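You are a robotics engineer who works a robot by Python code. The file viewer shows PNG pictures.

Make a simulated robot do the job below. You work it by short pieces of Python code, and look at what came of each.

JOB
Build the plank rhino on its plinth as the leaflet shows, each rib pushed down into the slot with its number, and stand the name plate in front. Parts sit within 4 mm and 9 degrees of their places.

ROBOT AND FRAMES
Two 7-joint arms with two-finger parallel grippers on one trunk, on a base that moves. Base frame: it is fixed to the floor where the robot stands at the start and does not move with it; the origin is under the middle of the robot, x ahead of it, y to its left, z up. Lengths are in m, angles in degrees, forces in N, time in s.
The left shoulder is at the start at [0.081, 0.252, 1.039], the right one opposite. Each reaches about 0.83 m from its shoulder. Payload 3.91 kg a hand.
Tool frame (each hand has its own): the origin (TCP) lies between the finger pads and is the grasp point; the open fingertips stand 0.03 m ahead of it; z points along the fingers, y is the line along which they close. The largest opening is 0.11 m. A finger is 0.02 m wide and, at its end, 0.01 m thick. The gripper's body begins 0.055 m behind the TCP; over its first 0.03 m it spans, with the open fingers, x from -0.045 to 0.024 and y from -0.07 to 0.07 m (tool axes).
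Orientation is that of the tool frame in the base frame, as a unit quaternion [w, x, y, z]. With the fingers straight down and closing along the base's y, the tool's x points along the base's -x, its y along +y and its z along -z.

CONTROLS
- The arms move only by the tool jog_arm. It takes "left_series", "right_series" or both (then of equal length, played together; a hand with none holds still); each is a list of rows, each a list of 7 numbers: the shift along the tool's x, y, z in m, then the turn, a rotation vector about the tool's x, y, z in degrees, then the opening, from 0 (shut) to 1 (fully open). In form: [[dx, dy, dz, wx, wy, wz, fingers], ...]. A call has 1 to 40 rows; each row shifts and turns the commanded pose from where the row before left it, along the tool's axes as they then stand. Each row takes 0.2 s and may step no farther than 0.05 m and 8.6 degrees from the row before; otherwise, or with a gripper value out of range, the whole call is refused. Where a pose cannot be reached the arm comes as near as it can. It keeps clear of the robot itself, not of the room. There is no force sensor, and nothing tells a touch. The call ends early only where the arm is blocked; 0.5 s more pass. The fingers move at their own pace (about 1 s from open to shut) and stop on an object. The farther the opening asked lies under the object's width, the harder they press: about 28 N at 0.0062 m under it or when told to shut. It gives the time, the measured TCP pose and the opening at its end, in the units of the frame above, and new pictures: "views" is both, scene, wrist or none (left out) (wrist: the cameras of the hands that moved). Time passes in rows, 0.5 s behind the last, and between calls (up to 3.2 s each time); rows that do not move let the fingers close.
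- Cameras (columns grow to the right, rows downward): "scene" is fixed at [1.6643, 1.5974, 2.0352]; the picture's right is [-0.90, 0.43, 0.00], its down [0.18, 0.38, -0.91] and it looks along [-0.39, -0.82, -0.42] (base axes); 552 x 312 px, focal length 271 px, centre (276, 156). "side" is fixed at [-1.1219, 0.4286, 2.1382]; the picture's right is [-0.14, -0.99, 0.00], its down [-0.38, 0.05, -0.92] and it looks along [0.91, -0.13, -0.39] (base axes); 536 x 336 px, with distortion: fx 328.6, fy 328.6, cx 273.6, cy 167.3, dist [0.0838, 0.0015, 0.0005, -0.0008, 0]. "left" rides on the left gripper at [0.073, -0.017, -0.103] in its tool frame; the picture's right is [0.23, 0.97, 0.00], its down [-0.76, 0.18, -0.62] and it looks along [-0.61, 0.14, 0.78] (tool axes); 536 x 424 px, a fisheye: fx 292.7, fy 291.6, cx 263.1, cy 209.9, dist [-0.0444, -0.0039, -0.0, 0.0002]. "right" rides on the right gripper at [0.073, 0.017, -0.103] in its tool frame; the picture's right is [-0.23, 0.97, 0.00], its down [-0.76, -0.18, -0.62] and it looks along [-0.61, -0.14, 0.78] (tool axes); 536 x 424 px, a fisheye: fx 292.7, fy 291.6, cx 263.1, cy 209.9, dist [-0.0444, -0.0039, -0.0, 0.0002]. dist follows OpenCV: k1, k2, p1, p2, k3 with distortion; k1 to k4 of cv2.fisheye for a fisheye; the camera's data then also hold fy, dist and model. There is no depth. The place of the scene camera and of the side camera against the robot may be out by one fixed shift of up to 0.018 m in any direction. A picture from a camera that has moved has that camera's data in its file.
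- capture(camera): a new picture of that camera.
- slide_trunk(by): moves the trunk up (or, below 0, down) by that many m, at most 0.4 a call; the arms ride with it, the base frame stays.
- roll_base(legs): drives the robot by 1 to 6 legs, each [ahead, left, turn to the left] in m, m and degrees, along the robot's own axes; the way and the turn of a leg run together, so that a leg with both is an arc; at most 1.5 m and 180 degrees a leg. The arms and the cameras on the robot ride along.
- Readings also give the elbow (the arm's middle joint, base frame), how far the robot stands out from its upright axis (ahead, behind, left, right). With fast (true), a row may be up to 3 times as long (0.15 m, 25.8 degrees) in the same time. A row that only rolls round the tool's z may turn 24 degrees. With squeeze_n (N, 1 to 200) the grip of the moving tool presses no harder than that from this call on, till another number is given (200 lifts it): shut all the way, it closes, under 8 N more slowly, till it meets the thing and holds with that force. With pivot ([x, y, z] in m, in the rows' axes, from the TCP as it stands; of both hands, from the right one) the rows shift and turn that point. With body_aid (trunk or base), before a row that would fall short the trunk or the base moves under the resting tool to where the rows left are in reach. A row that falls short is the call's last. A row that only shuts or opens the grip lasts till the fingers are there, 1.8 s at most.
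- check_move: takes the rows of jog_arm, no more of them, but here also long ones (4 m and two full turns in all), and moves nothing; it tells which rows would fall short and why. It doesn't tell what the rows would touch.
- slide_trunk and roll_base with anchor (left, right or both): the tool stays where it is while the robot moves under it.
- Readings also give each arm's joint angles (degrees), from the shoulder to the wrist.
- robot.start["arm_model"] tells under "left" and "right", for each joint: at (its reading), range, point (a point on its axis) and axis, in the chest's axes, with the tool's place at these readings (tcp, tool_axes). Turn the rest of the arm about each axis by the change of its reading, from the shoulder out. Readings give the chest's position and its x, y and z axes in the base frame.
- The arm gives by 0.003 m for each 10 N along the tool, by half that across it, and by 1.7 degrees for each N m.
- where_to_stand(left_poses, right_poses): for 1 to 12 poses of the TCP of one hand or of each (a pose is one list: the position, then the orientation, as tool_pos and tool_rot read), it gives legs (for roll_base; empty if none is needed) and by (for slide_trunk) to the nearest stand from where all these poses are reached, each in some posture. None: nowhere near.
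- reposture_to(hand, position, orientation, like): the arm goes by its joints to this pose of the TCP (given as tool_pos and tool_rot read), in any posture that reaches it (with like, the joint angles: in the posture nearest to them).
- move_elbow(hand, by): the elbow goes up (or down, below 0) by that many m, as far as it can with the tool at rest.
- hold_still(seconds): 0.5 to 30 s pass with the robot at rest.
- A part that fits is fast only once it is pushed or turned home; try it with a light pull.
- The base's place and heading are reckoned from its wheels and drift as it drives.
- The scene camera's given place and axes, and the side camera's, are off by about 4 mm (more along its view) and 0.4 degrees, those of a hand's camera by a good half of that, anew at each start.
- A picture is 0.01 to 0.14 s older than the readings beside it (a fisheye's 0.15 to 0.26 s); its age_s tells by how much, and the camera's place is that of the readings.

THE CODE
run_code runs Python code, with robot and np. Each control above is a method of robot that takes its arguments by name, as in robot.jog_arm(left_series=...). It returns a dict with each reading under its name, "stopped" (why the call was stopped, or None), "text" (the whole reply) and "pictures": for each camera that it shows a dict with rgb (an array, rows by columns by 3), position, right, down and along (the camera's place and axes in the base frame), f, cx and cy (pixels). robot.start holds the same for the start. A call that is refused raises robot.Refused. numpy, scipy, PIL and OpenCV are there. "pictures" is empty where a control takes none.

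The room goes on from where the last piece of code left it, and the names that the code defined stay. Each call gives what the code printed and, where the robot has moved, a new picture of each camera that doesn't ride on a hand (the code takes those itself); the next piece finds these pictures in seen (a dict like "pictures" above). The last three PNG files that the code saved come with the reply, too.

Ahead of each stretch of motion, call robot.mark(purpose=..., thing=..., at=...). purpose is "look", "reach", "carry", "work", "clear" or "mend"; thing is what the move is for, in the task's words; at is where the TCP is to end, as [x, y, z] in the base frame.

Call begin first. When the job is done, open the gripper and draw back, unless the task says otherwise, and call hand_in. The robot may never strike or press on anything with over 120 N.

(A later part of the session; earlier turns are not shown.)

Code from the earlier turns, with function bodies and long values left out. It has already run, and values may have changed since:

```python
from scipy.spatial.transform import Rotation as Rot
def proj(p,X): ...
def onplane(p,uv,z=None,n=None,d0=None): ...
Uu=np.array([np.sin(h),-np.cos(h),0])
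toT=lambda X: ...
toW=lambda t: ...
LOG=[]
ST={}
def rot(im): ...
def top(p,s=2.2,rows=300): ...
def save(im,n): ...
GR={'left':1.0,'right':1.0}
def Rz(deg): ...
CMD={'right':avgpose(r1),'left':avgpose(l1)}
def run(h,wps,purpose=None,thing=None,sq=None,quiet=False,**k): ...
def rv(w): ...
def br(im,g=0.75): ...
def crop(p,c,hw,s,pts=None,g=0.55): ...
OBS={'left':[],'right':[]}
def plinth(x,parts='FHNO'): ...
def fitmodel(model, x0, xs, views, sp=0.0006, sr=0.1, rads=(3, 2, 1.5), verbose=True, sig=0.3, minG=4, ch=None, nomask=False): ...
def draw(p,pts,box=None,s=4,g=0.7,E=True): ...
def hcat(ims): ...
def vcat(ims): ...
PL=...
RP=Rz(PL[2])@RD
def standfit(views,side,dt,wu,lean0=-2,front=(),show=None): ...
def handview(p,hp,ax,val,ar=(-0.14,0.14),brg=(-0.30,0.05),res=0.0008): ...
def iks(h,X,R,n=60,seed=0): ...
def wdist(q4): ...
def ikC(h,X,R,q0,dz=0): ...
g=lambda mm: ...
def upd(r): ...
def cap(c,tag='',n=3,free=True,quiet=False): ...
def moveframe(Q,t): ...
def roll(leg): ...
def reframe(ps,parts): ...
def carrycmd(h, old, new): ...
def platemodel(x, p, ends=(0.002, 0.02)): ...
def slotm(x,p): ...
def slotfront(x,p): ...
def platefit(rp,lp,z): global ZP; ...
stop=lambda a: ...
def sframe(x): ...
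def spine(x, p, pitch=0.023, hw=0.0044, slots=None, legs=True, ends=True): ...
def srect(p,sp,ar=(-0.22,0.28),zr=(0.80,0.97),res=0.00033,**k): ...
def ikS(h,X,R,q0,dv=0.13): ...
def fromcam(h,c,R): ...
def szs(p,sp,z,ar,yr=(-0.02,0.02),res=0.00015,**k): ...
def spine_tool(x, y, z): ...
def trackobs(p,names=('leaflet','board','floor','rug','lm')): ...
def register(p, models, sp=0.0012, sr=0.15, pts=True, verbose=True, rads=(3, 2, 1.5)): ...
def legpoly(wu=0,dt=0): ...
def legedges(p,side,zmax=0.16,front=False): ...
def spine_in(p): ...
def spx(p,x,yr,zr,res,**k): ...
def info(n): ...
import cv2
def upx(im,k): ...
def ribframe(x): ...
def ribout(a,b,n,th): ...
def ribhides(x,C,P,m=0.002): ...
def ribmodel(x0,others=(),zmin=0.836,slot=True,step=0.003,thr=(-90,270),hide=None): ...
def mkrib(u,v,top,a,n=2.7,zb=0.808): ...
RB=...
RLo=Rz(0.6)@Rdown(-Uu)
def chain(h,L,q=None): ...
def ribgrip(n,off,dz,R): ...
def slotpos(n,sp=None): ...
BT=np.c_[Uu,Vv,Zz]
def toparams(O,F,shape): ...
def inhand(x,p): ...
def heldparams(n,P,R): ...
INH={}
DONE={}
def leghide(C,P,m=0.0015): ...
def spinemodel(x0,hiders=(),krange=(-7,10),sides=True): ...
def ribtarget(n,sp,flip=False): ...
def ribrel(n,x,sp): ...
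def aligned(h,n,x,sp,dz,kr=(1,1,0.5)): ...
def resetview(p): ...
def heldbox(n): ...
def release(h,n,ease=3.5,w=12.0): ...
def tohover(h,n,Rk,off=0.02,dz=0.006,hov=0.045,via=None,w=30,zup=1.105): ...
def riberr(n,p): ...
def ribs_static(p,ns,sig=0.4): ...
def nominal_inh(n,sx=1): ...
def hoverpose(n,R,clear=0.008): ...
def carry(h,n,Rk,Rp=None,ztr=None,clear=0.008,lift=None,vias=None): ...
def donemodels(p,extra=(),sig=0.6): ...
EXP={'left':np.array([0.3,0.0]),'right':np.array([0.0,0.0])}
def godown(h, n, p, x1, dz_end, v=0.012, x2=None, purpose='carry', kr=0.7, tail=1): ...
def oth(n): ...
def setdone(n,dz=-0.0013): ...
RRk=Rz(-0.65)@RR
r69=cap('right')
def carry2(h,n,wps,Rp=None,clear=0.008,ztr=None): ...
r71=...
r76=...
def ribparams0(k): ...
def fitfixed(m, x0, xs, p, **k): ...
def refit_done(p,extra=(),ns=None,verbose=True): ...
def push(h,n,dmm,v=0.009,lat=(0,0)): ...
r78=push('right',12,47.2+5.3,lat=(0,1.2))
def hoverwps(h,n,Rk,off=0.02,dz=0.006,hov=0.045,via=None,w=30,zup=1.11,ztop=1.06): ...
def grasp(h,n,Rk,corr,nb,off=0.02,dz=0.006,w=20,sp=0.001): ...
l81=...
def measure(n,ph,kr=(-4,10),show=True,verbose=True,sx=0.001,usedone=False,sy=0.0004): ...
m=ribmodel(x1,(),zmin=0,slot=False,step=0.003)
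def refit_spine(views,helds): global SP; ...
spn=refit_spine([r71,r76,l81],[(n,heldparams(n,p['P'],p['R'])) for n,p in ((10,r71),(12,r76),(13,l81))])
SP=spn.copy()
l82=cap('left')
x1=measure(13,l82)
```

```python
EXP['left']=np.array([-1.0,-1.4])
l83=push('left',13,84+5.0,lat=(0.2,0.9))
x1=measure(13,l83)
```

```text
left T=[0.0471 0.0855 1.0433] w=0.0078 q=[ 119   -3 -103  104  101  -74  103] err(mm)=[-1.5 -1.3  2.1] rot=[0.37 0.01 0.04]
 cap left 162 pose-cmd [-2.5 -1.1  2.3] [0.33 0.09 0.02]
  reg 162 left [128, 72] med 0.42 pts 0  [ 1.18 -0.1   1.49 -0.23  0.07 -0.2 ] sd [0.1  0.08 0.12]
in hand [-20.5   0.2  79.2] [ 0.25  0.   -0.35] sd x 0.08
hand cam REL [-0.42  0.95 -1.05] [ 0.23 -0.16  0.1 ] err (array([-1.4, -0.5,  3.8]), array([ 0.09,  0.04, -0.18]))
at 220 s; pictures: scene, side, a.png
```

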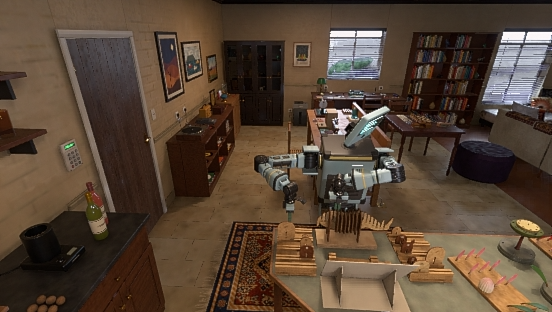

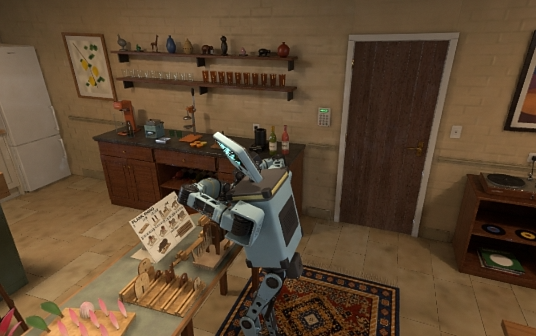

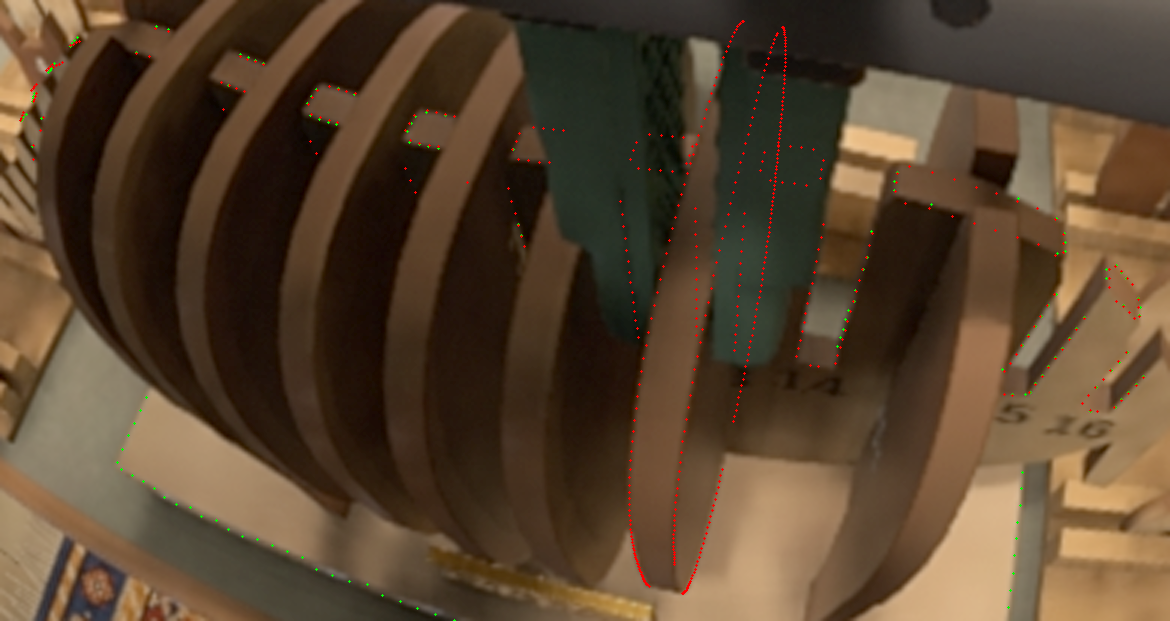

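```python
RPo=Rz(180)@RP
G16=toT(ribgrip(16,0.019,0.004,RLo)); print(G16)
s16=toT(slotpos(16)); s15=toT(slotpos(15))
chain('left',[([0.048,0.086,1.11],RP,'up'),([-0.17,0.115,1.122],Rz(-45)@RP,'mid'),([G16[0],G16[1],1.08],RLo,'top'),(G16+[0,0,0.045],RLo,'hov'),(G16,RLo,'g'),(G16+[0,0,0.2],RLo,'lift'),([-0.25,0.13,1.16],Rz(-40)@RLo,'a'),([0,0.127,1.16],Rz(-85)@RLo,'b'),([s16[0],0.125,1.16],RPo,'c'),([s16[0],0.125,1.10],RPo,'hov'),([s16[0],0.125,1.01],RPo,'seat')])
G15=toT(ribgrip(15,0.02,0.012,RLo)); print(G15)
chain('left',[([-0.17,0.25,1.122],Rz(-45)@RLo,'mid'),([G15[0],G15[1],1.06],RLo,'top'),(G15,RLo,'g'),(G15+[0,0,0.2],RLo,'lift')],q=np.array([115.,62,-92,131,100,-93,-20]))
```

```text
[-0.3842  0.134   0.8887]
up [0.048 0.086 1.11 ] (array([119.,  -1., -92., 102., 105., -84., 102.]), np.float64(0.0), 22, array([-0.26,  0.13,  1.32]))
mid [-0.17   0.115  1.122] (array([120.,  38., -93., 126., 105., -88.,  42.]), np.float64(0.0), 18, array([-0.48,  0.07,  1.31]))
top [-0.384  0.134  1.08 ] (array([107.,  75., -87., 127.,  95., -94., -37.]), np.float64(0.0), 17, array([-0.61, -0.08,  1.24]))
hov [-0.384  0.134  0.934] (array([ 80.,  72., -84., 123.,  75., -80., -38.]), np.float64(0.0), 21, array([-0.6 , -0.07,  1.18]))
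g [-0.384  0.134  0.889] (array([ 70.,  70., -80., 120.,  69., -77., -38.]), np.float64(0.0), 24, array([-0.6 , -0.07,  1.16]))
lift [-0.384  0.134  1.089] (array([106.,  74., -84., 126.,  95., -96., -37.]), np.float64(0.0), 18, array([-0.61, -0.08,  1.24]))
a [-0.25  0.13  1.16] (array([124.,  52., -92., 125., 109., -95., -55.]), np.float64(0.0), 19, array([-0.54,  0.02,  1.32]))
b [0.    0.127 1.16 ] (array([123.,   7., -90., 102., 109., -89., -80.]), np.float64(0.0), 26, array([-0.31,  0.12,  1.35]))
c [0.14  0.125 1.16 ] (array([122., -17., -88.,  72., 108., -92., -90.]), np.float64(0.0), 6, array([-0.17,  0.1 ,  1.33]))
hov [0.14  0.125 1.1  ] (array([115., -17., -91.,  76., 101., -88., -88.]), np.float64(0.0), 6, array([-0.17,  0.11,  1.29]))
seat [0.14  0.125 1.01 ] (array([102., -17., -95.,  76.,  90., -86., -87.]), np.float64(0.0), 6, array([-0.17,  0.11,  1.22]))
[-0.3874  0.381   0.9325]
mid [-0.17   0.25   1.122] (array([117.,  31., -95.,  97., 102., -91., -68.]), np.float64(0.0), 24, array([-0.44,  0.1 ,  1.3 ]))
top [-0.387  0.381  1.06 ] (array([105.,  38., -91.,  61.,  91., -91., -67.]), np.float64(0.0), 24, array([-0.48,  0.09,  1.24]))
g [-0.387  0.381  0.932] (array([ 90.,  36., -84.,  56.,  82., -82., -69.]), np.float64(0.0), 33, array([-0.46,  0.09,  1.17]))
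lift [-0.387  0.381  1.132] (array([114.,  37., -93.,  58.,  95., -97., -68.]), np.float64(0.0), 18, array([-0.47,  0.09,  1.28]))
at 220 s; pictures: none, as the robot has not moved
```

```python
def checkpath(h,L):
    P,R=CMD[h]; rows=[]
    for t,Rn in L:
        Pn=toW(t); rows.append(list(R.T@(Pn-P))+list(np.degrees(Rot.from_matrix(R.T@Rn).as_rotvec()))+[0.1]); P,R=Pn,Rn
    print(robot.check_move(**{h+'_series':[[float(a) for a in r] for r in rows]})['text'][:600])
checkpath('left',[([0.048,0.086,1.11],RP),([-0.384,0.134,1.1],RLo),([-0.384,0.134,0.889],RLo),([-0.384,0.134,1.15],RLo),([0.0,0.127,1.16],RPo),([s16[0],0.125,1.16],RPo),([s16[0],0.125,1.005],RPo)])
```

```text
left hand would fall short: row 6, 7 (row 6: the arm would meet the robot's body; short by 0.012 m and 0.0 degrees; another posture of the arm reaches the last pose; with body_aid the robot looks for a place from which the rows are in reach)
at 220 s; pictures: scene, side
```

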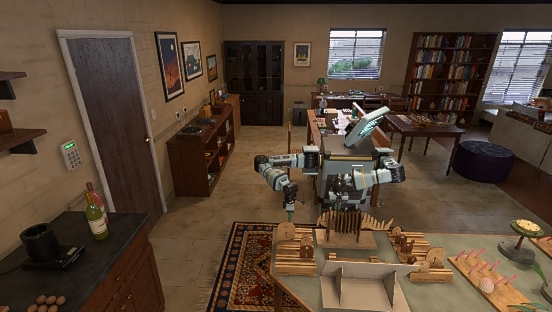

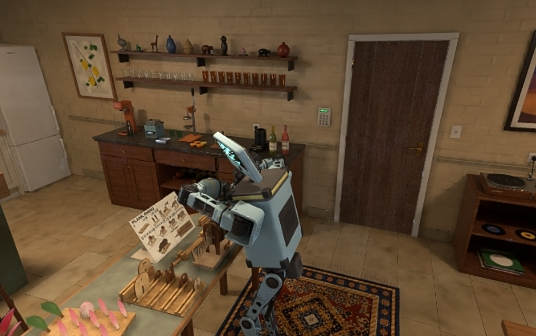

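```python
def mkrows(h,L):
    P,R=CMD[h]; rows=[]
    for t,Rn in L:
        Pn=toW(t); rows.append([float(a) for a in list(R.T@(Pn-P))+list(np.degrees(Rot.from_matrix(R.T@Rn).as_rotvec()))+[0.1]]); P,R=Pn,Rn
    return rows
L=[([0.048,0.086,1.11],RP),([-0.384,0.134,1.1],RLo),([-0.384,0.134,0.889],RLo),([-0.384,0.134,1.15],RLo),([0.0,0.127,1.16],RPo),([s16[0],0.125,1.16],RPo),([s16[0],0.125,1.005],RPo)]
Rr=[([0.45,0.12,1.05],RRk)]*len(L)
print(robot.check_move(left_series=mkrows('left',L),right_series=mkrows('right',Rr))['text'][:500])
for u in (0.117,0.13,0.14):
  for z in (1.14,):
    L2=L[:4]+[([0.0,0.127,z],RPo),([u,0.125,z],RPo),([u,0.125,1.005],RPo)]
    print(u,z,robot.check_move(left_series=mkrows('left',L2))['text'][:150])
    L2=[L[0],([u,0.087,z],RP),([u,0.087,1.005],RP)]
    print('  RP',u,z,robot.check_move(left_series=mkrows('left',L2))['text'][:150])
```

```text
left hand would fall short: row 6, 7 (row 6: the arm would meet the robot's body; short by 0.012 m and 0.0 degrees; another posture of the arm reaches the last pose; with body_aid the robot looks for a place from which the rows are in reach)
0.117 1.14 every row is in reach
  RP 0.117 1.14 every row is in reach
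0.13 1.14 every row is in reach
  RP 0.13 1.14 every row is in reach
0.14 1.14 left hand would fall short: row 6, 7 (row 6: the arm would meet the robot's body; short by 0.01 m and 0.0 degrees; another posture of the arm reaches 
  RP 0.14 1.14 left hand would fall short: row 2, 3 (row 2: the arm would meet the robot's body; short by 0.02 m and 0.0 degrees; another posture of the arm reaches
at 220 s; pictures: scene, side
```

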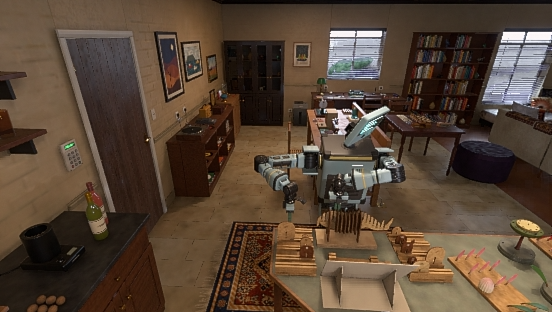

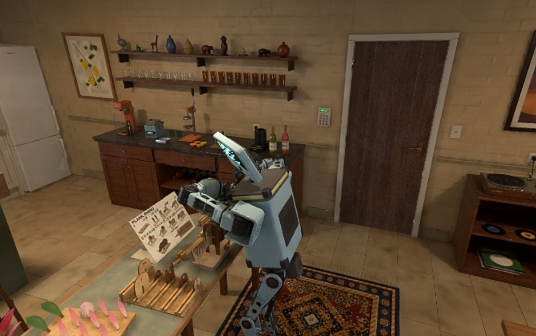

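```python
for nm,Rq_ in (('RLo',RLo),('RPo',RPo),('RP',RP)):
  for v in (0.125,0.15):
    for z in (1.005,1.06,1.14):
      L2=[L[0],([0.048,v,1.11],Rz(-90)@RP if nm!='RP' else RP),([0.05,v,z],Rq_),([0.16,v,z],Rq_)]
      t=robot.check_move(left_series=mkrows('left',L2))['text']
      print(nm,v,z,t[27:125])
```

```text
RLo 0.125 1.005  row 4 (row 4: the arm would meet the robot's body; short by 0.02 m and 0.0 degrees; no clear post
RLo 0.125 1.06  row 4 (row 4: the arm would meet the robot's body; short by 0.021 m and 0.0 degrees; no clear pos
RLo 0.125 1.14  row 4 (row 4: the arm would meet the robot's body; short by 0.028 m and 0.0 degrees; no clear pos
RLo 0.15 1.005  row 4 (row 4: the arm would meet the robot's body; short by 0.021 m and 0.0 degrees; no clear pos
RLo 0.15 1.06  row 4 (row 4: the arm would meet the robot's body; short by 0.022 m and 0.0 degrees; no clear pos
RLo 0.15 1.14  row 4 (row 4: the arm would meet the robot's body; short by 0.03 m and 0.0 degrees; no clear post
RPo 0.125 1.005  row 4 (row 4: the arm would meet the robot's body; short by 0.017 m and 0.0 degrees; no clear pos
RPo 0.125 1.06  row 4 (row 4: the arm would meet the robot's body; short by 0.018 m and 0.0 degrees; no clear pos
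RPo 0.125 1.14  row 4 (row 4: the arm would meet the robot's body; short by 0.026 m and 0.0 degrees; no clear pos
RPo 0.15 1.005  row 4 (row 4: the arm would meet the robot's body; short by 0.018 m and 0.0 degrees; no clear pos
RPo 0.15 1.06  row 4 (row 4: the arm would meet the robot's body; short by 0.02 m and 0.0 degrees; no clear post
RPo 0.15 1.14  row 4 (row 4: the arm would meet the robot's body; short by 0.028 m and 0.0 degrees; no clear pos
RP 0.125 1.005  row 4 (row 4: the arm would meet the robot's body; short by 0.032 m and 0.0 degrees; no clear pos
RP 0.125 1.06  row 4 (row 4: the arm would meet the robot's body; short by 0.031 m and 0.0 degrees; no clear pos
RP 0.125 1.14  row 4 (row 4: the arm would meet the robot's body; short by 0.034 m and 0.0 degrees; no clear pos
RP 0.15 1.005  row 4 (row 4: the arm would meet the robot's body; short by 0.033 m and 0.0 degrees; no clear pos
RP 0.15 1.06  row 4 (row 4: the arm would meet the robot's body; short by 0.033 m and 0.0 degrees; no clear pos
RP 0.15 1.14  row 4 (row 4: the arm would meet the robot's body; short by 0.038 m and 0.0 degrees; no clear pos
at 220 s; pictures: scene, side
```

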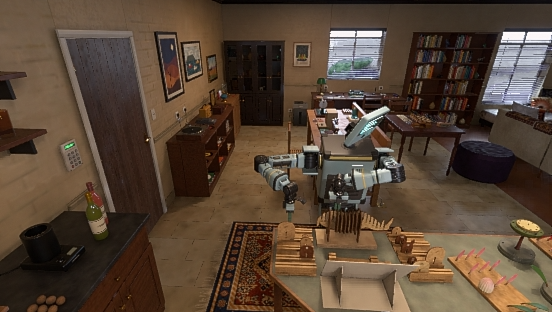

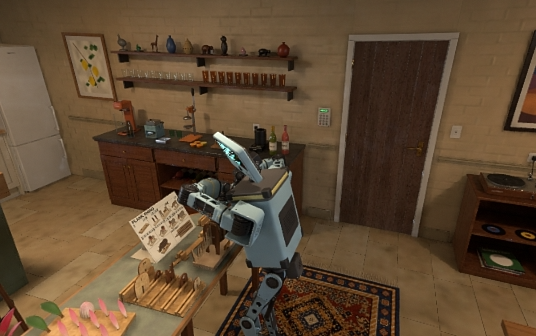

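```python
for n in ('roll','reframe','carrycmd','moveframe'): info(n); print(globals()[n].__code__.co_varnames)
release('left',13,ease=2.0,w=11.8); setdone(13,-0.0015)
P,R=CMD['left']
run('left',hoverwps('left',16,RLo,off=0.019,dz=0.004,hov=0.048,ztop=1.075,via=[(toW([-0.17,0.115,1.122]),Rz(-45)@RP,GR['left'],0.12)]),'reach','rib 16',tail=2)
l84=cap('left')
register(l84,ribs_static(l84,(16,3,2)),pts=False,sp=0.002,sr=0.15,rads=(4,3,2,1.5))
print('L',np.round((l84['P']-CMD['left'][0])@BT*1000,1))
save(top(l84,2.0,260),'a'); save(draw(l84,np.concatenate([m[0] for m in ribs_static(l84,(16,3,2))]),s=2.5),'b')
```

```text
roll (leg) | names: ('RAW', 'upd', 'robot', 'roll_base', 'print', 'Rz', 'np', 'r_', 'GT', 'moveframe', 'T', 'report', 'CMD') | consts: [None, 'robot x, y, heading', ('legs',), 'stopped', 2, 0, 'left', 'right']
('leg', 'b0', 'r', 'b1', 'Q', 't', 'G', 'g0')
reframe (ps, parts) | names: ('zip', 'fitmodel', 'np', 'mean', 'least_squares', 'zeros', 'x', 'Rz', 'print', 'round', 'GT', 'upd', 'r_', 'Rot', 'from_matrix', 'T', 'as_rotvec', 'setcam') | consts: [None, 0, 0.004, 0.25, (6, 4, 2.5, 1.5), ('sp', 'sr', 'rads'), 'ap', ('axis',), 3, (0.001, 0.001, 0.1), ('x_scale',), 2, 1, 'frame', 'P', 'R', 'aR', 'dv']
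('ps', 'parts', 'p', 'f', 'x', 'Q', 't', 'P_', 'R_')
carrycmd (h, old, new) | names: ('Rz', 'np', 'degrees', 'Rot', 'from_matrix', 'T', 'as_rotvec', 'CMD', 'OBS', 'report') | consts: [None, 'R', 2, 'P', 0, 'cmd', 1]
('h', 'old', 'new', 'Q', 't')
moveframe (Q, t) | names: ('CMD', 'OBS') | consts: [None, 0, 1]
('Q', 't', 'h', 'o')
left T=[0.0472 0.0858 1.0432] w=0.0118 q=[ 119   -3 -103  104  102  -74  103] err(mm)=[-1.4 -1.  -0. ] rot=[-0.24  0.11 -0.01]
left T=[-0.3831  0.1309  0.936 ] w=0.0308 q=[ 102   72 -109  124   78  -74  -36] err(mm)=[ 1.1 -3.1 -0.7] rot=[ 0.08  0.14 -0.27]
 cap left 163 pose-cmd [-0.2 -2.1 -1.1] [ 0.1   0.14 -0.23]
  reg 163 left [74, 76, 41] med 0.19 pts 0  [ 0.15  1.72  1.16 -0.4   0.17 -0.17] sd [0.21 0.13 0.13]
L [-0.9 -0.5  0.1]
at 225 s; pictures: scene, side, a.png, b.png
```

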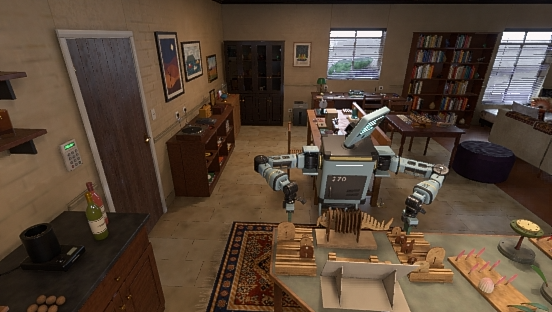

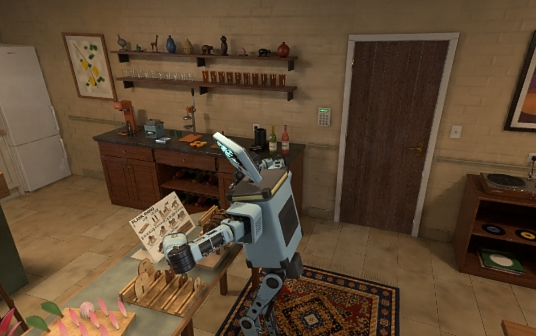

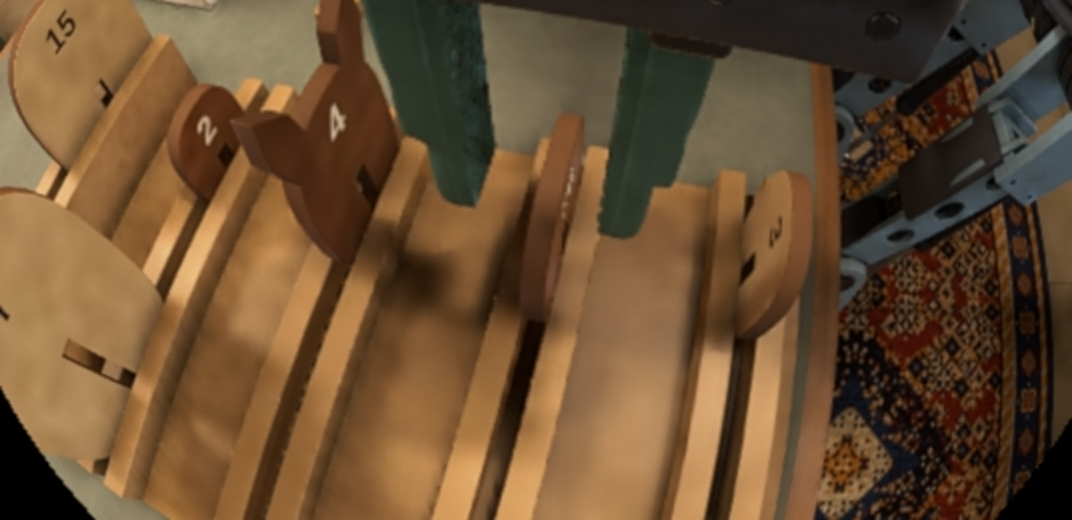

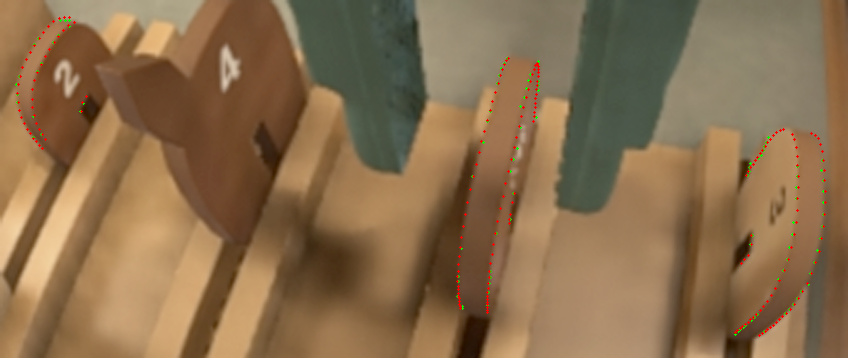

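```python
l85=grasp('left',16,RLo,(-0.8,-0.5,0.0),(3,2,7),off=0.019,dz=0.004)
P=CMD['left'][0]
run('left',[(np.r_[P[:2],1.09],RLo,0.0,0.04),(toW([-0.33,0.132,1.155]),Rz(-25)@RLo,0.0,0.05),(toW([-0.20,0.128,1.16]),Rz(-65)@RLo,0.0,0.06),(toW([-0.06,0.127,1.16]),RPo,0.0)],'carry','rib 16',tail=1)
l86=cap('left')
save(top(l86,2.0,260),'a')
print(ST['robot x, y, heading'],ST['stands out'])
```

```text
left T=[-0.3851  0.1327  0.8879] w=0.0076 q=[  96   70 -110  120   73  -68  -35] err(mm)=[-1.7 -1.9 -0.8] rot=[0.   0.   0.07]
 cap left 164 pose-cmd [-2.2 -1.7 -1.2] [-0.01  0.08  0.01]
  reg 164 left [58, 25, 31] med 0.16 pts 0  [ 0.12  1.    0.69 -0.   -0.01  0.03] sd [0.11 0.23 0.25]
P [-0.3859  0.1338  0.8882] plan [-0.3842  0.134   0.8887]
  view 164 left 27 / 125 med 0.13 [ 0. -0. -0.  0. -0. -0.]
shift [-0.0008 -0.0008  0.0484 -0.2875  0.0001] INH [-20.   -0.6  40.9] [ 0.19 -0.07  0.02]
left T=[-0.0623  0.1266  1.1605] w=0.0076 q=[120  18 -86 111 108 -93 -86] err(mm)=[-2.3 -0.4  0.5] rot=[ 0.    0.   -0.04]
 cap left 165 pose-cmd [-2.5 -0.   0.9] [0.   0.04 0.03]
[0.5063, 0.2556, 61.3] [0.447, 0.28, 0.381, 0.647]
at 231 s; pictures: scene, side, b.png, a.png
```

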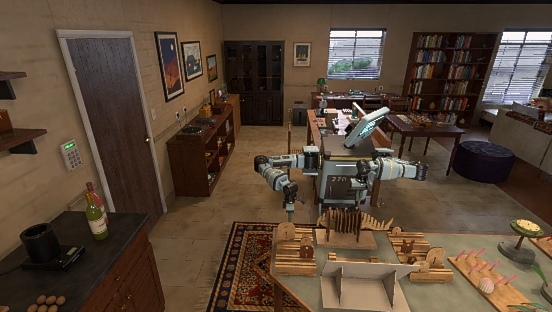

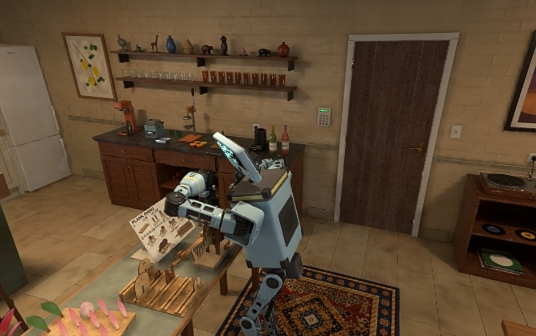

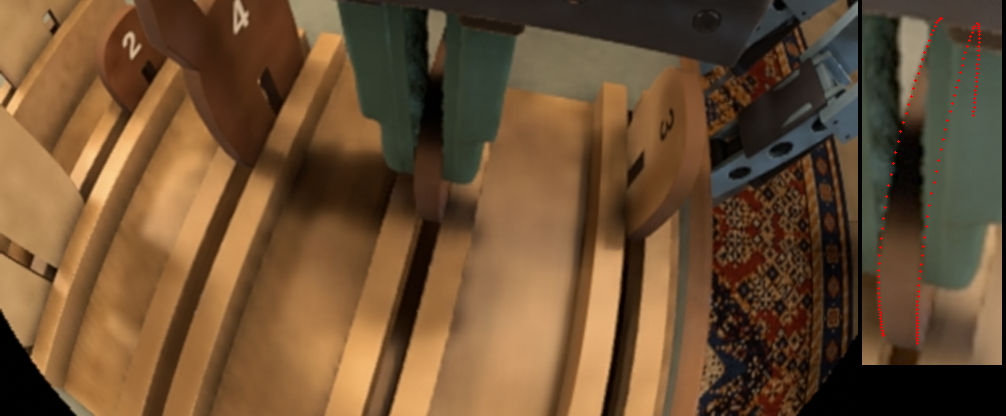

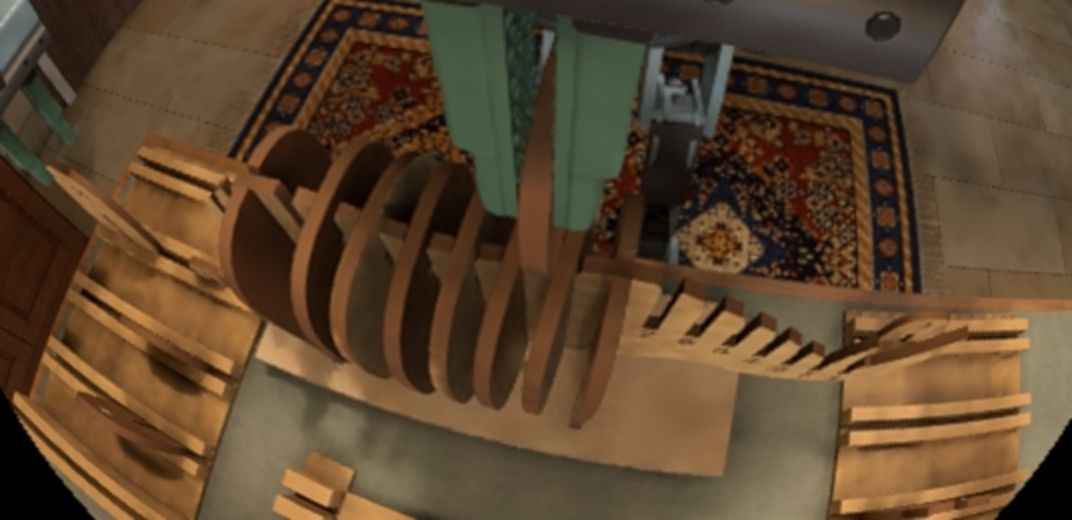

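```python
pd=robot.capture(camera='side')['pictures']['side']; ps=robot.capture(camera='scene')['pictures']['scene']
im=br(pd['rgb'][230:336,170:330],0.6); save(cv2.resize(im,None,fx=7,fy=7,interpolation=cv2.INTER_CUBIC),'a')
for uv in ((223,294),(254,291)):
    print(uv,toT(onplane(pd,np.array([uv],float),z=0.0)[0]))
print(toT(np.r_[ST['robot x, y, heading'][:2],0]))
im=br(l86['rgb'],0.7); save(cv2.resize(rot(im),None,fx=2,fy=2,interpolation=cv2.INTER_CUBIC),'b')
```

```text
Traceback (most recent call last):
  File "code170", line 4, in <module>
    print(uv,toT(onplane(pd,np.array([uv],float),z=0.0)[0]))
             ~~~^^^^^^^^^^^^^^^^^^^^^^^^^^^^^^^^^^^^^^^^^^^
  File "code4", line 7, in <lambda>
    toT=lambda X:np.array([(np.array(X)-OT)@Uu,(np.array(X)-OT)@Vv,X[2]])
                                                                   ~^^^
IndexError: invalid index to scalar variable.
at 231 s; pictures: a.png
```

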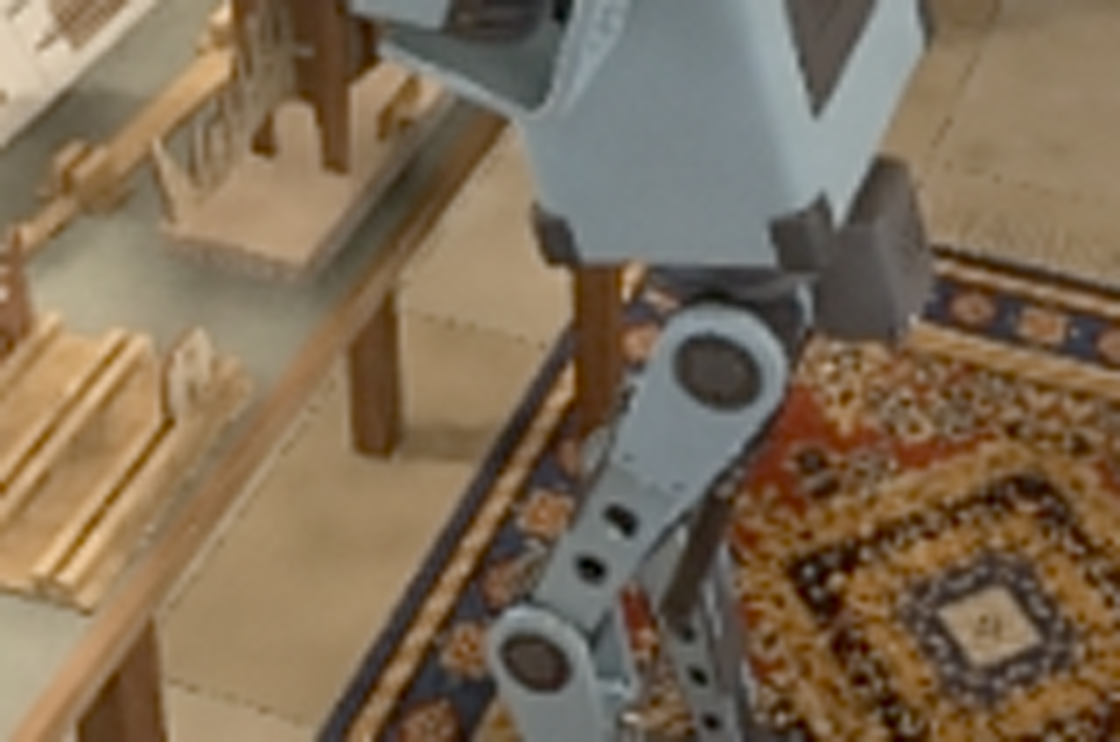

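```python
for uv in ((223.6,295),(255.5,293)):
    print(uv,toT(np.ravel(onplane(pd,np.array(uv,float),z=0.0))))
print(toT(np.r_[ST['robot x, y, heading'][:2],0]))
# the near-left leg's top
for z in (0.7,0.6): print(toT(np.ravel(onplane(pd,np.array((187,325),float),z=z))))
save(top(r69,2.0,300),'a')
```

```text
(223.6, 295) [0.3791 0.3375 0.    ]
(255.5, 293) [0.4948 0.0878 0.    ]
[-0.0423 -0.222   0.    ]
[-0.4988  0.0267  0.7   ]
[-0.4254  0.0879  0.6   ]
at 231 s; pictures: a.png
```

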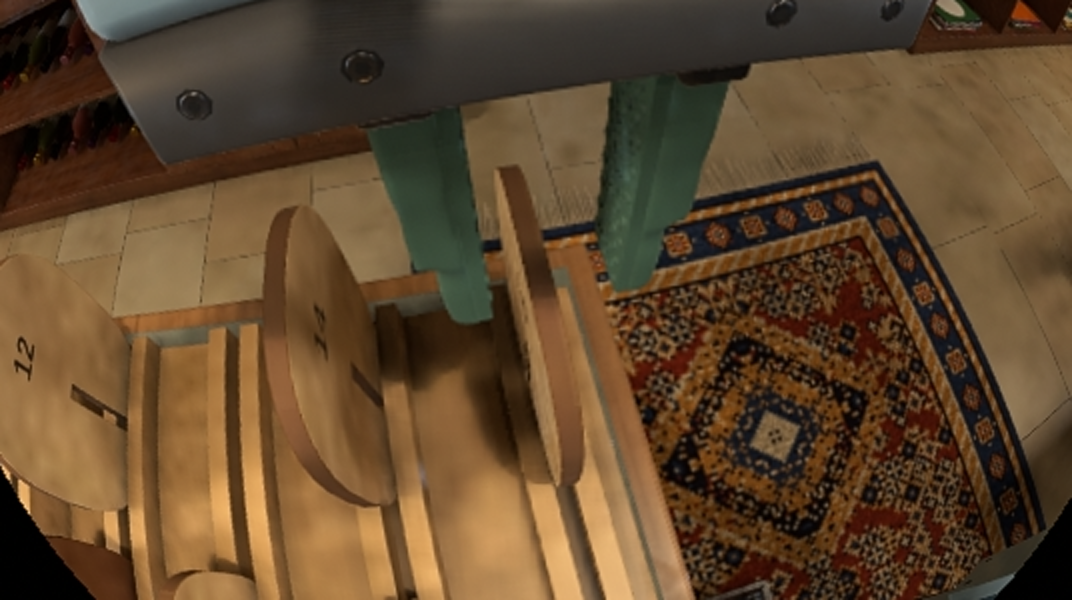

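```python
robot.mark(purpose='carry',thing='rib 16',at=[float(a) for a in CMD['left'][0]+Uu*0.04])
roll([0,-0.04,0])
print(ST['robot x, y, heading'],toT(CMD['left'][0]),toT(CMD['right'][0]))
l87=cap('left'); r87=cap('right')
measure(16,l86,show=False); x1=measure(16,l87)
```

```text
[0.5063, 0.2556, 61.3] [0.5429, 0.239, 61.2] None
left T=[-0.0218  0.1268  1.1612] w=0.0076 q=[120  18 -86 111 108 -93 -86] err(mm)=[-2.5 -3.2  1.2] rot=[0.   0.   0.16]
right T=[0.3794 0.1191 1.0026] w=0.0301 q=[ 113   82 -108  127  -94   82  -45] err(mm)=[-1.  -3.3  1.6] rot=[0.08 0.14 0.36]
[0.5429, 0.239, 61.2] [-0.0193  0.13    1.16  ] [0.3804 0.1224 1.001 ]
 cap left 166 pose-cmd [-3.7 -3.   0.5] [-0.05  0.02  0.2 ]
 cap right 167 pose-cmd [-1.1 -3.3  1.5] [0.11 0.17 0.4 ]
  reg 165 left [272, 73] med 0.32 pts 0  [ 1.79  0.49  0.38 -0.03  0.27 -0.26] sd [0.19 0.18 0.17]
in hand [-21.3  -0.2  41. ] [-0.02  0.    0.06] sd x 0.19
hand cam REL [-201.51   -0.55  151.3 ] [-0.21  0.24 -0.19] err (array([-1.4,  1.2,  1.4]), array([-0.15,  0.26, -0.23]))
  reg 166 left [287, 73] med 0.31 pts 0  [ 1.76  0.86  0.86 -0.09  0.2  -0.18] sd [0.2  0.19 0.15]
in hand [-20.5  -0.3  41. ] [-0.    0.    0.01] sd x 0.23
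hand cam REL [-162.27    1.13  151.42] [-0.27  0.15  0.02] err (array([-2.7, -1.6,  1.4]), array([-0.22,  0.15,  0.03]))
at 233 s; pictures: scene, side, a.png
```

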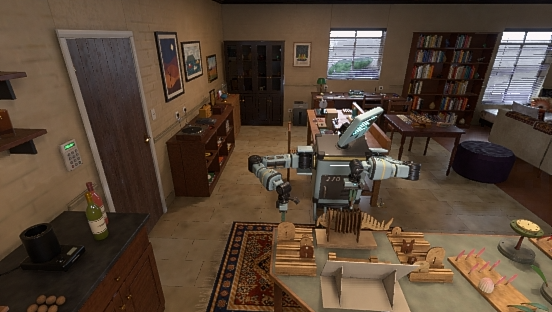

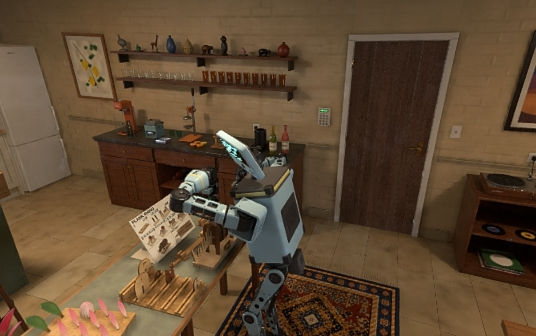

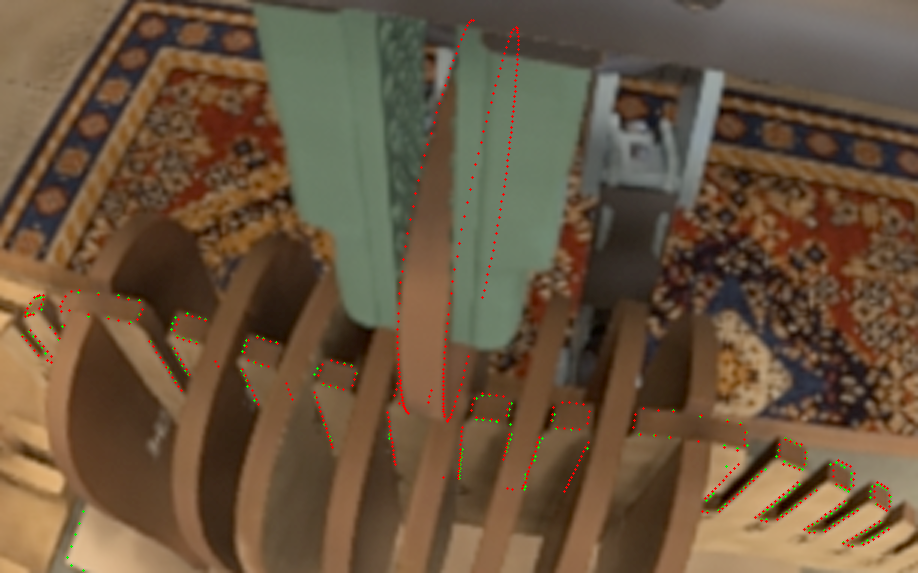

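```python
def nudgecmd(h,dmm,yaw=0.0):
    P,R=CMD[h]; CMD[h]=(P+BT@np.array(dmm)/1000,Rz(yaw)@R); OBS[h].clear()
nudgecmd('left',(-2.3,-2.6,0.5),0.15); nudgecmd('right',(-1.0,-3.2,0.5),0.25)
INH[16][0][0]=-0.0206
H,dz=hoverpose(16,RPo,0.008)
run('left',[(np.r_[H[:2],1.158],RPo,0.0,0.03),(H,RPo,0.0)],'carry','rib 16',v=0.03,tail=2)
l88=cap('left'); x1=measure(16,l88,kr=(0,11))
m=ribmodel(x1,(),zmin=0,slot=False,step=0.002)
save(crop(l88,(268,135),50,9,pts=np.r_[proj(l88,m(x1,l88)[0]),proj(l88,spinemodel(SP,[x1],krange=(7,11))(SP,l88)[0])]),'b')
```

```text
left T=[0.1402 0.1246 1.1008] w=0.0076 q=[116 -10 -91  86 102 -88 -85] err(mm)=[ 0.  -1.   1.6] rot=[0.   0.   0.06]
 cap left 168 pose-cmd [-0.5 -0.2  1.3] [-0.    0.    0.05]
  reg 168 left [151, 69] med 0.23 pts 0  [ 1.2   1.73 -0.25 -0.15  0.22  0.03] sd [0.17 0.18 0.23]
in hand [-21.   -0.2  41. ] [0.1  0.   0.07] sd x 0.14
hand cam REL [-0.23  1.43 90.3 ] [-0.29  0.23  0.11] err (array([-0.3,  1.7,  1.2]), array([-0.24,  0.12,  0.08]))
at 235 s; pictures: scene, side, a.png, b.png
```

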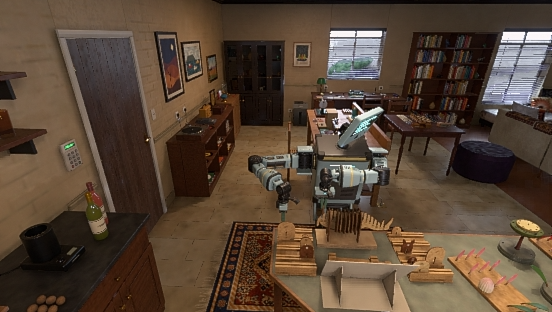

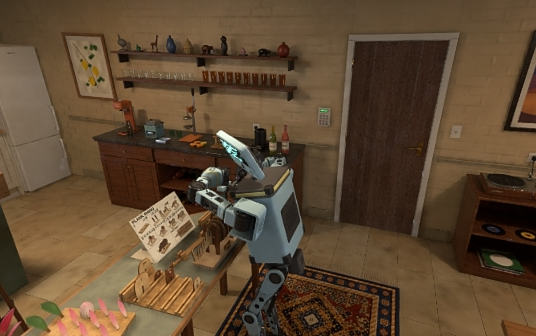

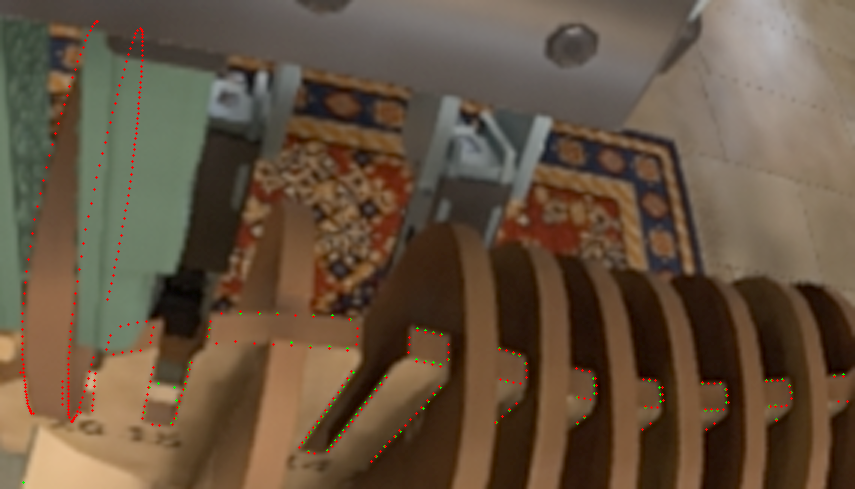

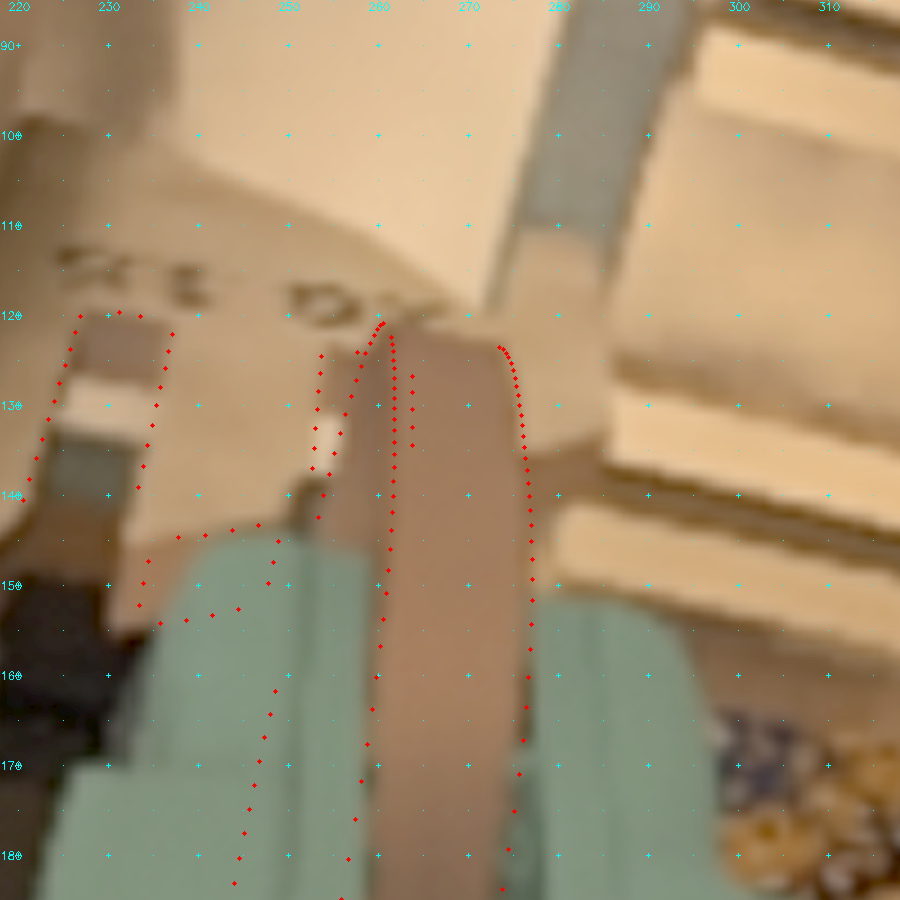

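```python
EXP['left']=np.array([-0.1,1.5])
godown('left',16,l88,x1,0.049,v=0.009)
l89=cap('left'); x1=measure(16,l89,kr=(0,11))
```

```text
corr [ 0.03 -1.23] from dz 89.1
left T=[0.1401 0.124  1.0573] w=0.0076 q=[113 -10 -95  87  99 -84 -84] err(mm)=[-0.  -0.3 -1.8] rot=[-0.2   0.16  0.11]
 cap left 169 pose-cmd [-0.1 -0.8 -1.6] [-0.26  0.19  0.14]
  reg 169 left [113, 58] med 0.38 pts 0  [ 0.81  1.77  1.61 -0.13  0.21  0.1 ] sd [0.17 0.17 0.22]
in hand [-21.   -0.2  40.9] [0.18 0.   0.09] sd x 0.15
hand cam REL [-0.2  -0.71 49.31] [-0.32  0.33  0.21] err (array([-0.4,  0.8,  0.2]), array([-0.47,  0.31,  0.25]))
at 237 s; pictures: scene, side, a.png
```

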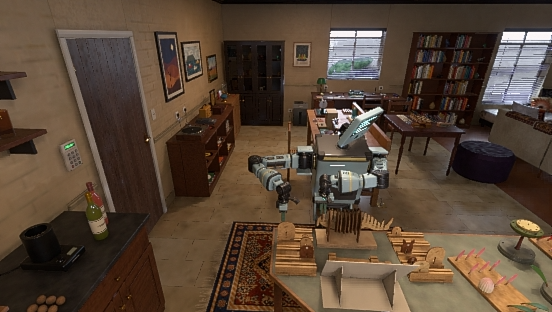

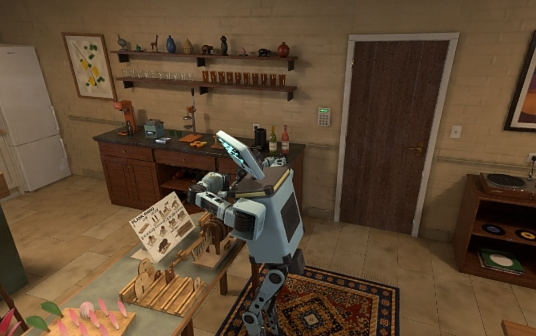

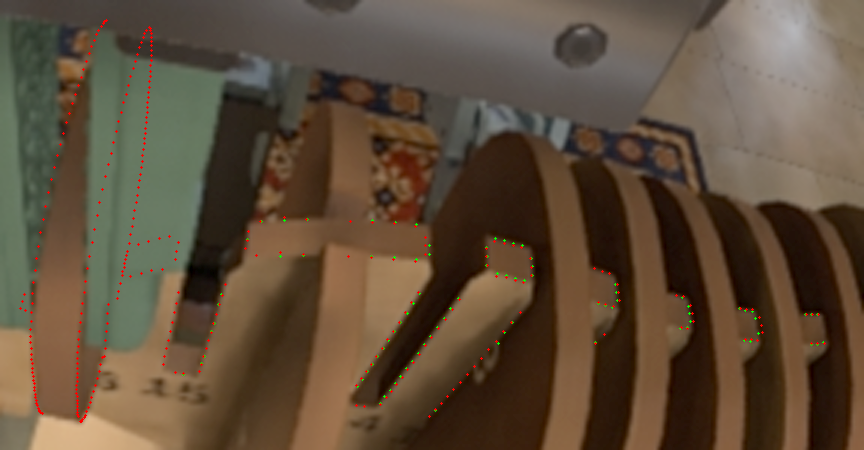

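```python
l90=push('left',16,51.8,v=0.007,lat=(0.2,0.6))
x1=measure(16,l90,kr=(0,11))
save(top(l90,2.0,260),'b')
```

```text
left T=[0.1414 0.1243 1.0099] w=0.0076 q=[ 108  -11 -100   86   95  -80  -84] err(mm)=[ 1.1 -0.6  2.6] rot=[-0.2   0.16  0.11]
 cap left 170 pose-cmd [ 0.4 -0.1  2.7] [-0.31  0.17  0.1 ]
  reg 170 left [41, 54] med 0.28 pts 0  [-0.24  1.34  3.77 -0.24  0.1  -0.06] sd [0.16 0.18 0.58]
in hand [-20.9  -0.2  41. ] [ 0.03 -0.   -0.07] sd x 0.14
hand cam REL [-0.23 -0.4   4.  ] [-0.42  0.01  0.17] err (array([-0.5,  0.5,  6.7]), array([-0.57,  0.14,  0.04]))
at 239 s; pictures: scene, side, a.png, b.png
```

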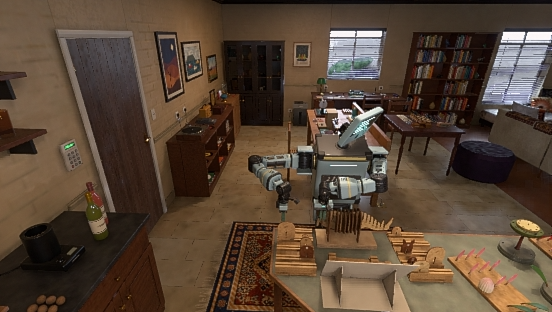

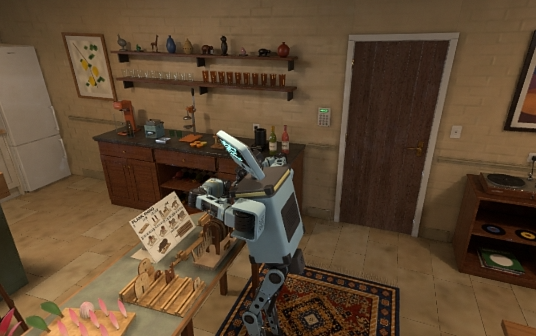

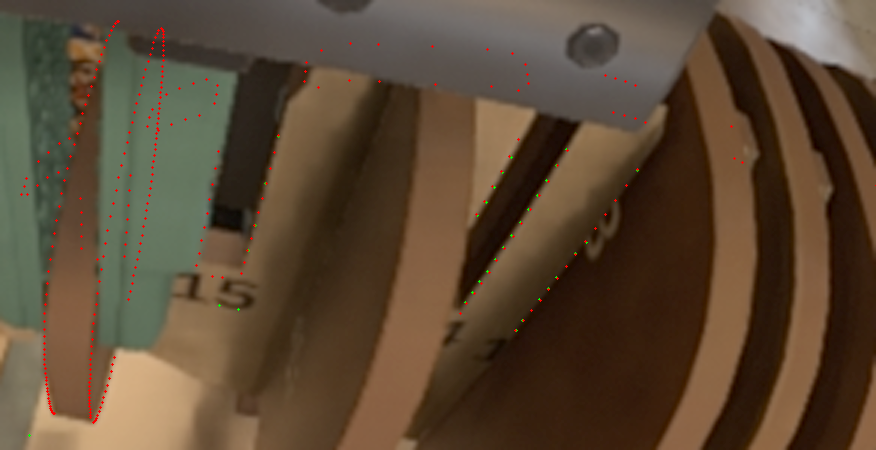

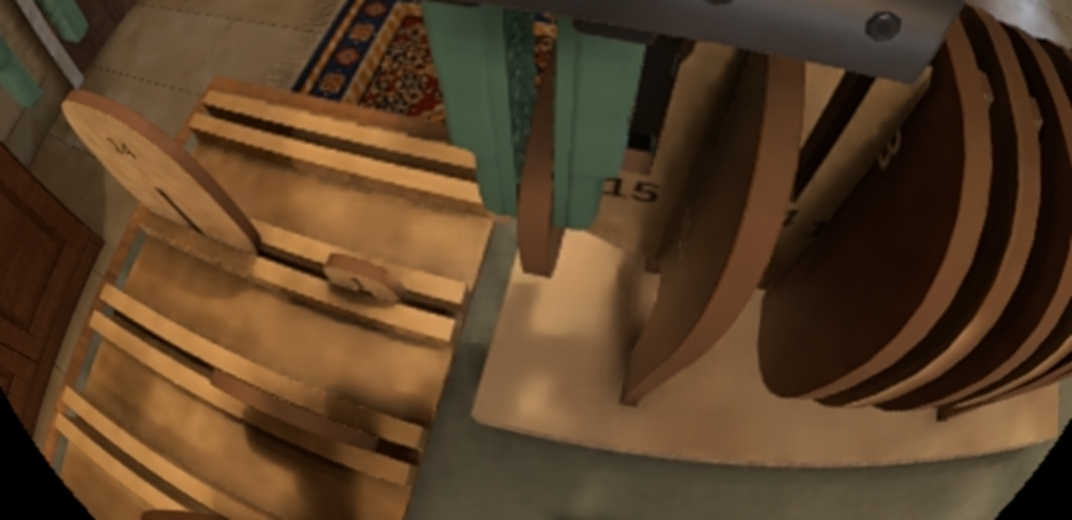

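```python
ims=[srect(p,SP,ar=(0.14,0.29),zr=(0.85,0.96),res=0.00028) for p in (l83,r78,l82,l89)]
save(vcat([hcat(ims[:2]),hcat(ims[2:])]),'a')
best=[p for p in LOG if 'id' in p and 66<=p['id']<=103 and p.get('cam') in('left','right')]
print([(p['id'],p['cam'],toT(p['position']).round(2).tolist()) for p in best])
```

```text
[(66, 'left', [-0.36, 0.09, 1.08]), (67, 'right', [0.35, 0.07, 1.31]), (68, 'right', [-0.11, 0.03, 1.18]), (69, 'left', [-0.36, 0.09, 1.08]), (70, 'right', [-0.11, 0.04, 1.16]), (71, 'left', [-0.36, 0.09, 1.08]), (72, 'right', [-0.11, 0.04, 1.16]), (73, 'left', [-0.36, 0.09, 1.08]), (74, 'right', [-0.11, 0.04, 1.16]), (75, 'left', [-0.36, 0.09, 1.08]), (76, 'right', [-0.11, 0.04, 1.16]), (77, 'left', [-0.36, 0.09, 1.08]), (78, 'right', [-0.11, 0.04, 1.14]), (79, 'left', [-0.36, 0.09, 1.08]), (82, 'right', [-0.12, 0.04, 1.22]), (83, 'left', [-0.36, 0.09, 1.08]), (84, 'right', [0.08, 0.03, 1.21]), (85, 'left', [-0.36, 0.09, 1.08]), (86, 'right', [0.08, -0.09, 1.21]), (87, 'left', [-0.36, -0.03, 1.07]), (88, 'right', [0.22, -0.1, 0.95]), (89, 'right', [0.22, -0.08, 0.92]), (90, 'right', [-0.02, -0.08, 0.96]), (91, 'left', [-0.36, -0.04, 1.08]), (92, 'right', [-0.02, -0.07, 0.94]), (93, 'left', [-0.36, -0.04, 1.08]), (94, 'right', [-0.02, -0.07, 0.94]), (95, 'left', [-0.36, -0.04, 1.08]), (96, 'right', [-0.02, -0.07, 0.94]), (97, 'left', [-0.36, -0.04, 1.08]), (98, 'right', [-0.02, -0.07, 0.92]), (99, 'left', [-0.36, -0.04, 1.08]), (100, 'right', [-0.02, -0.07, 0.92]), (101, 'left', [-0.36, -0.04, 1.08]), (102, 'right', [0.37, -0.07, 1.16]), (103, 'left', [-0.36, -0.04, 1.08])]
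at 239 s; pictures: a.png
```

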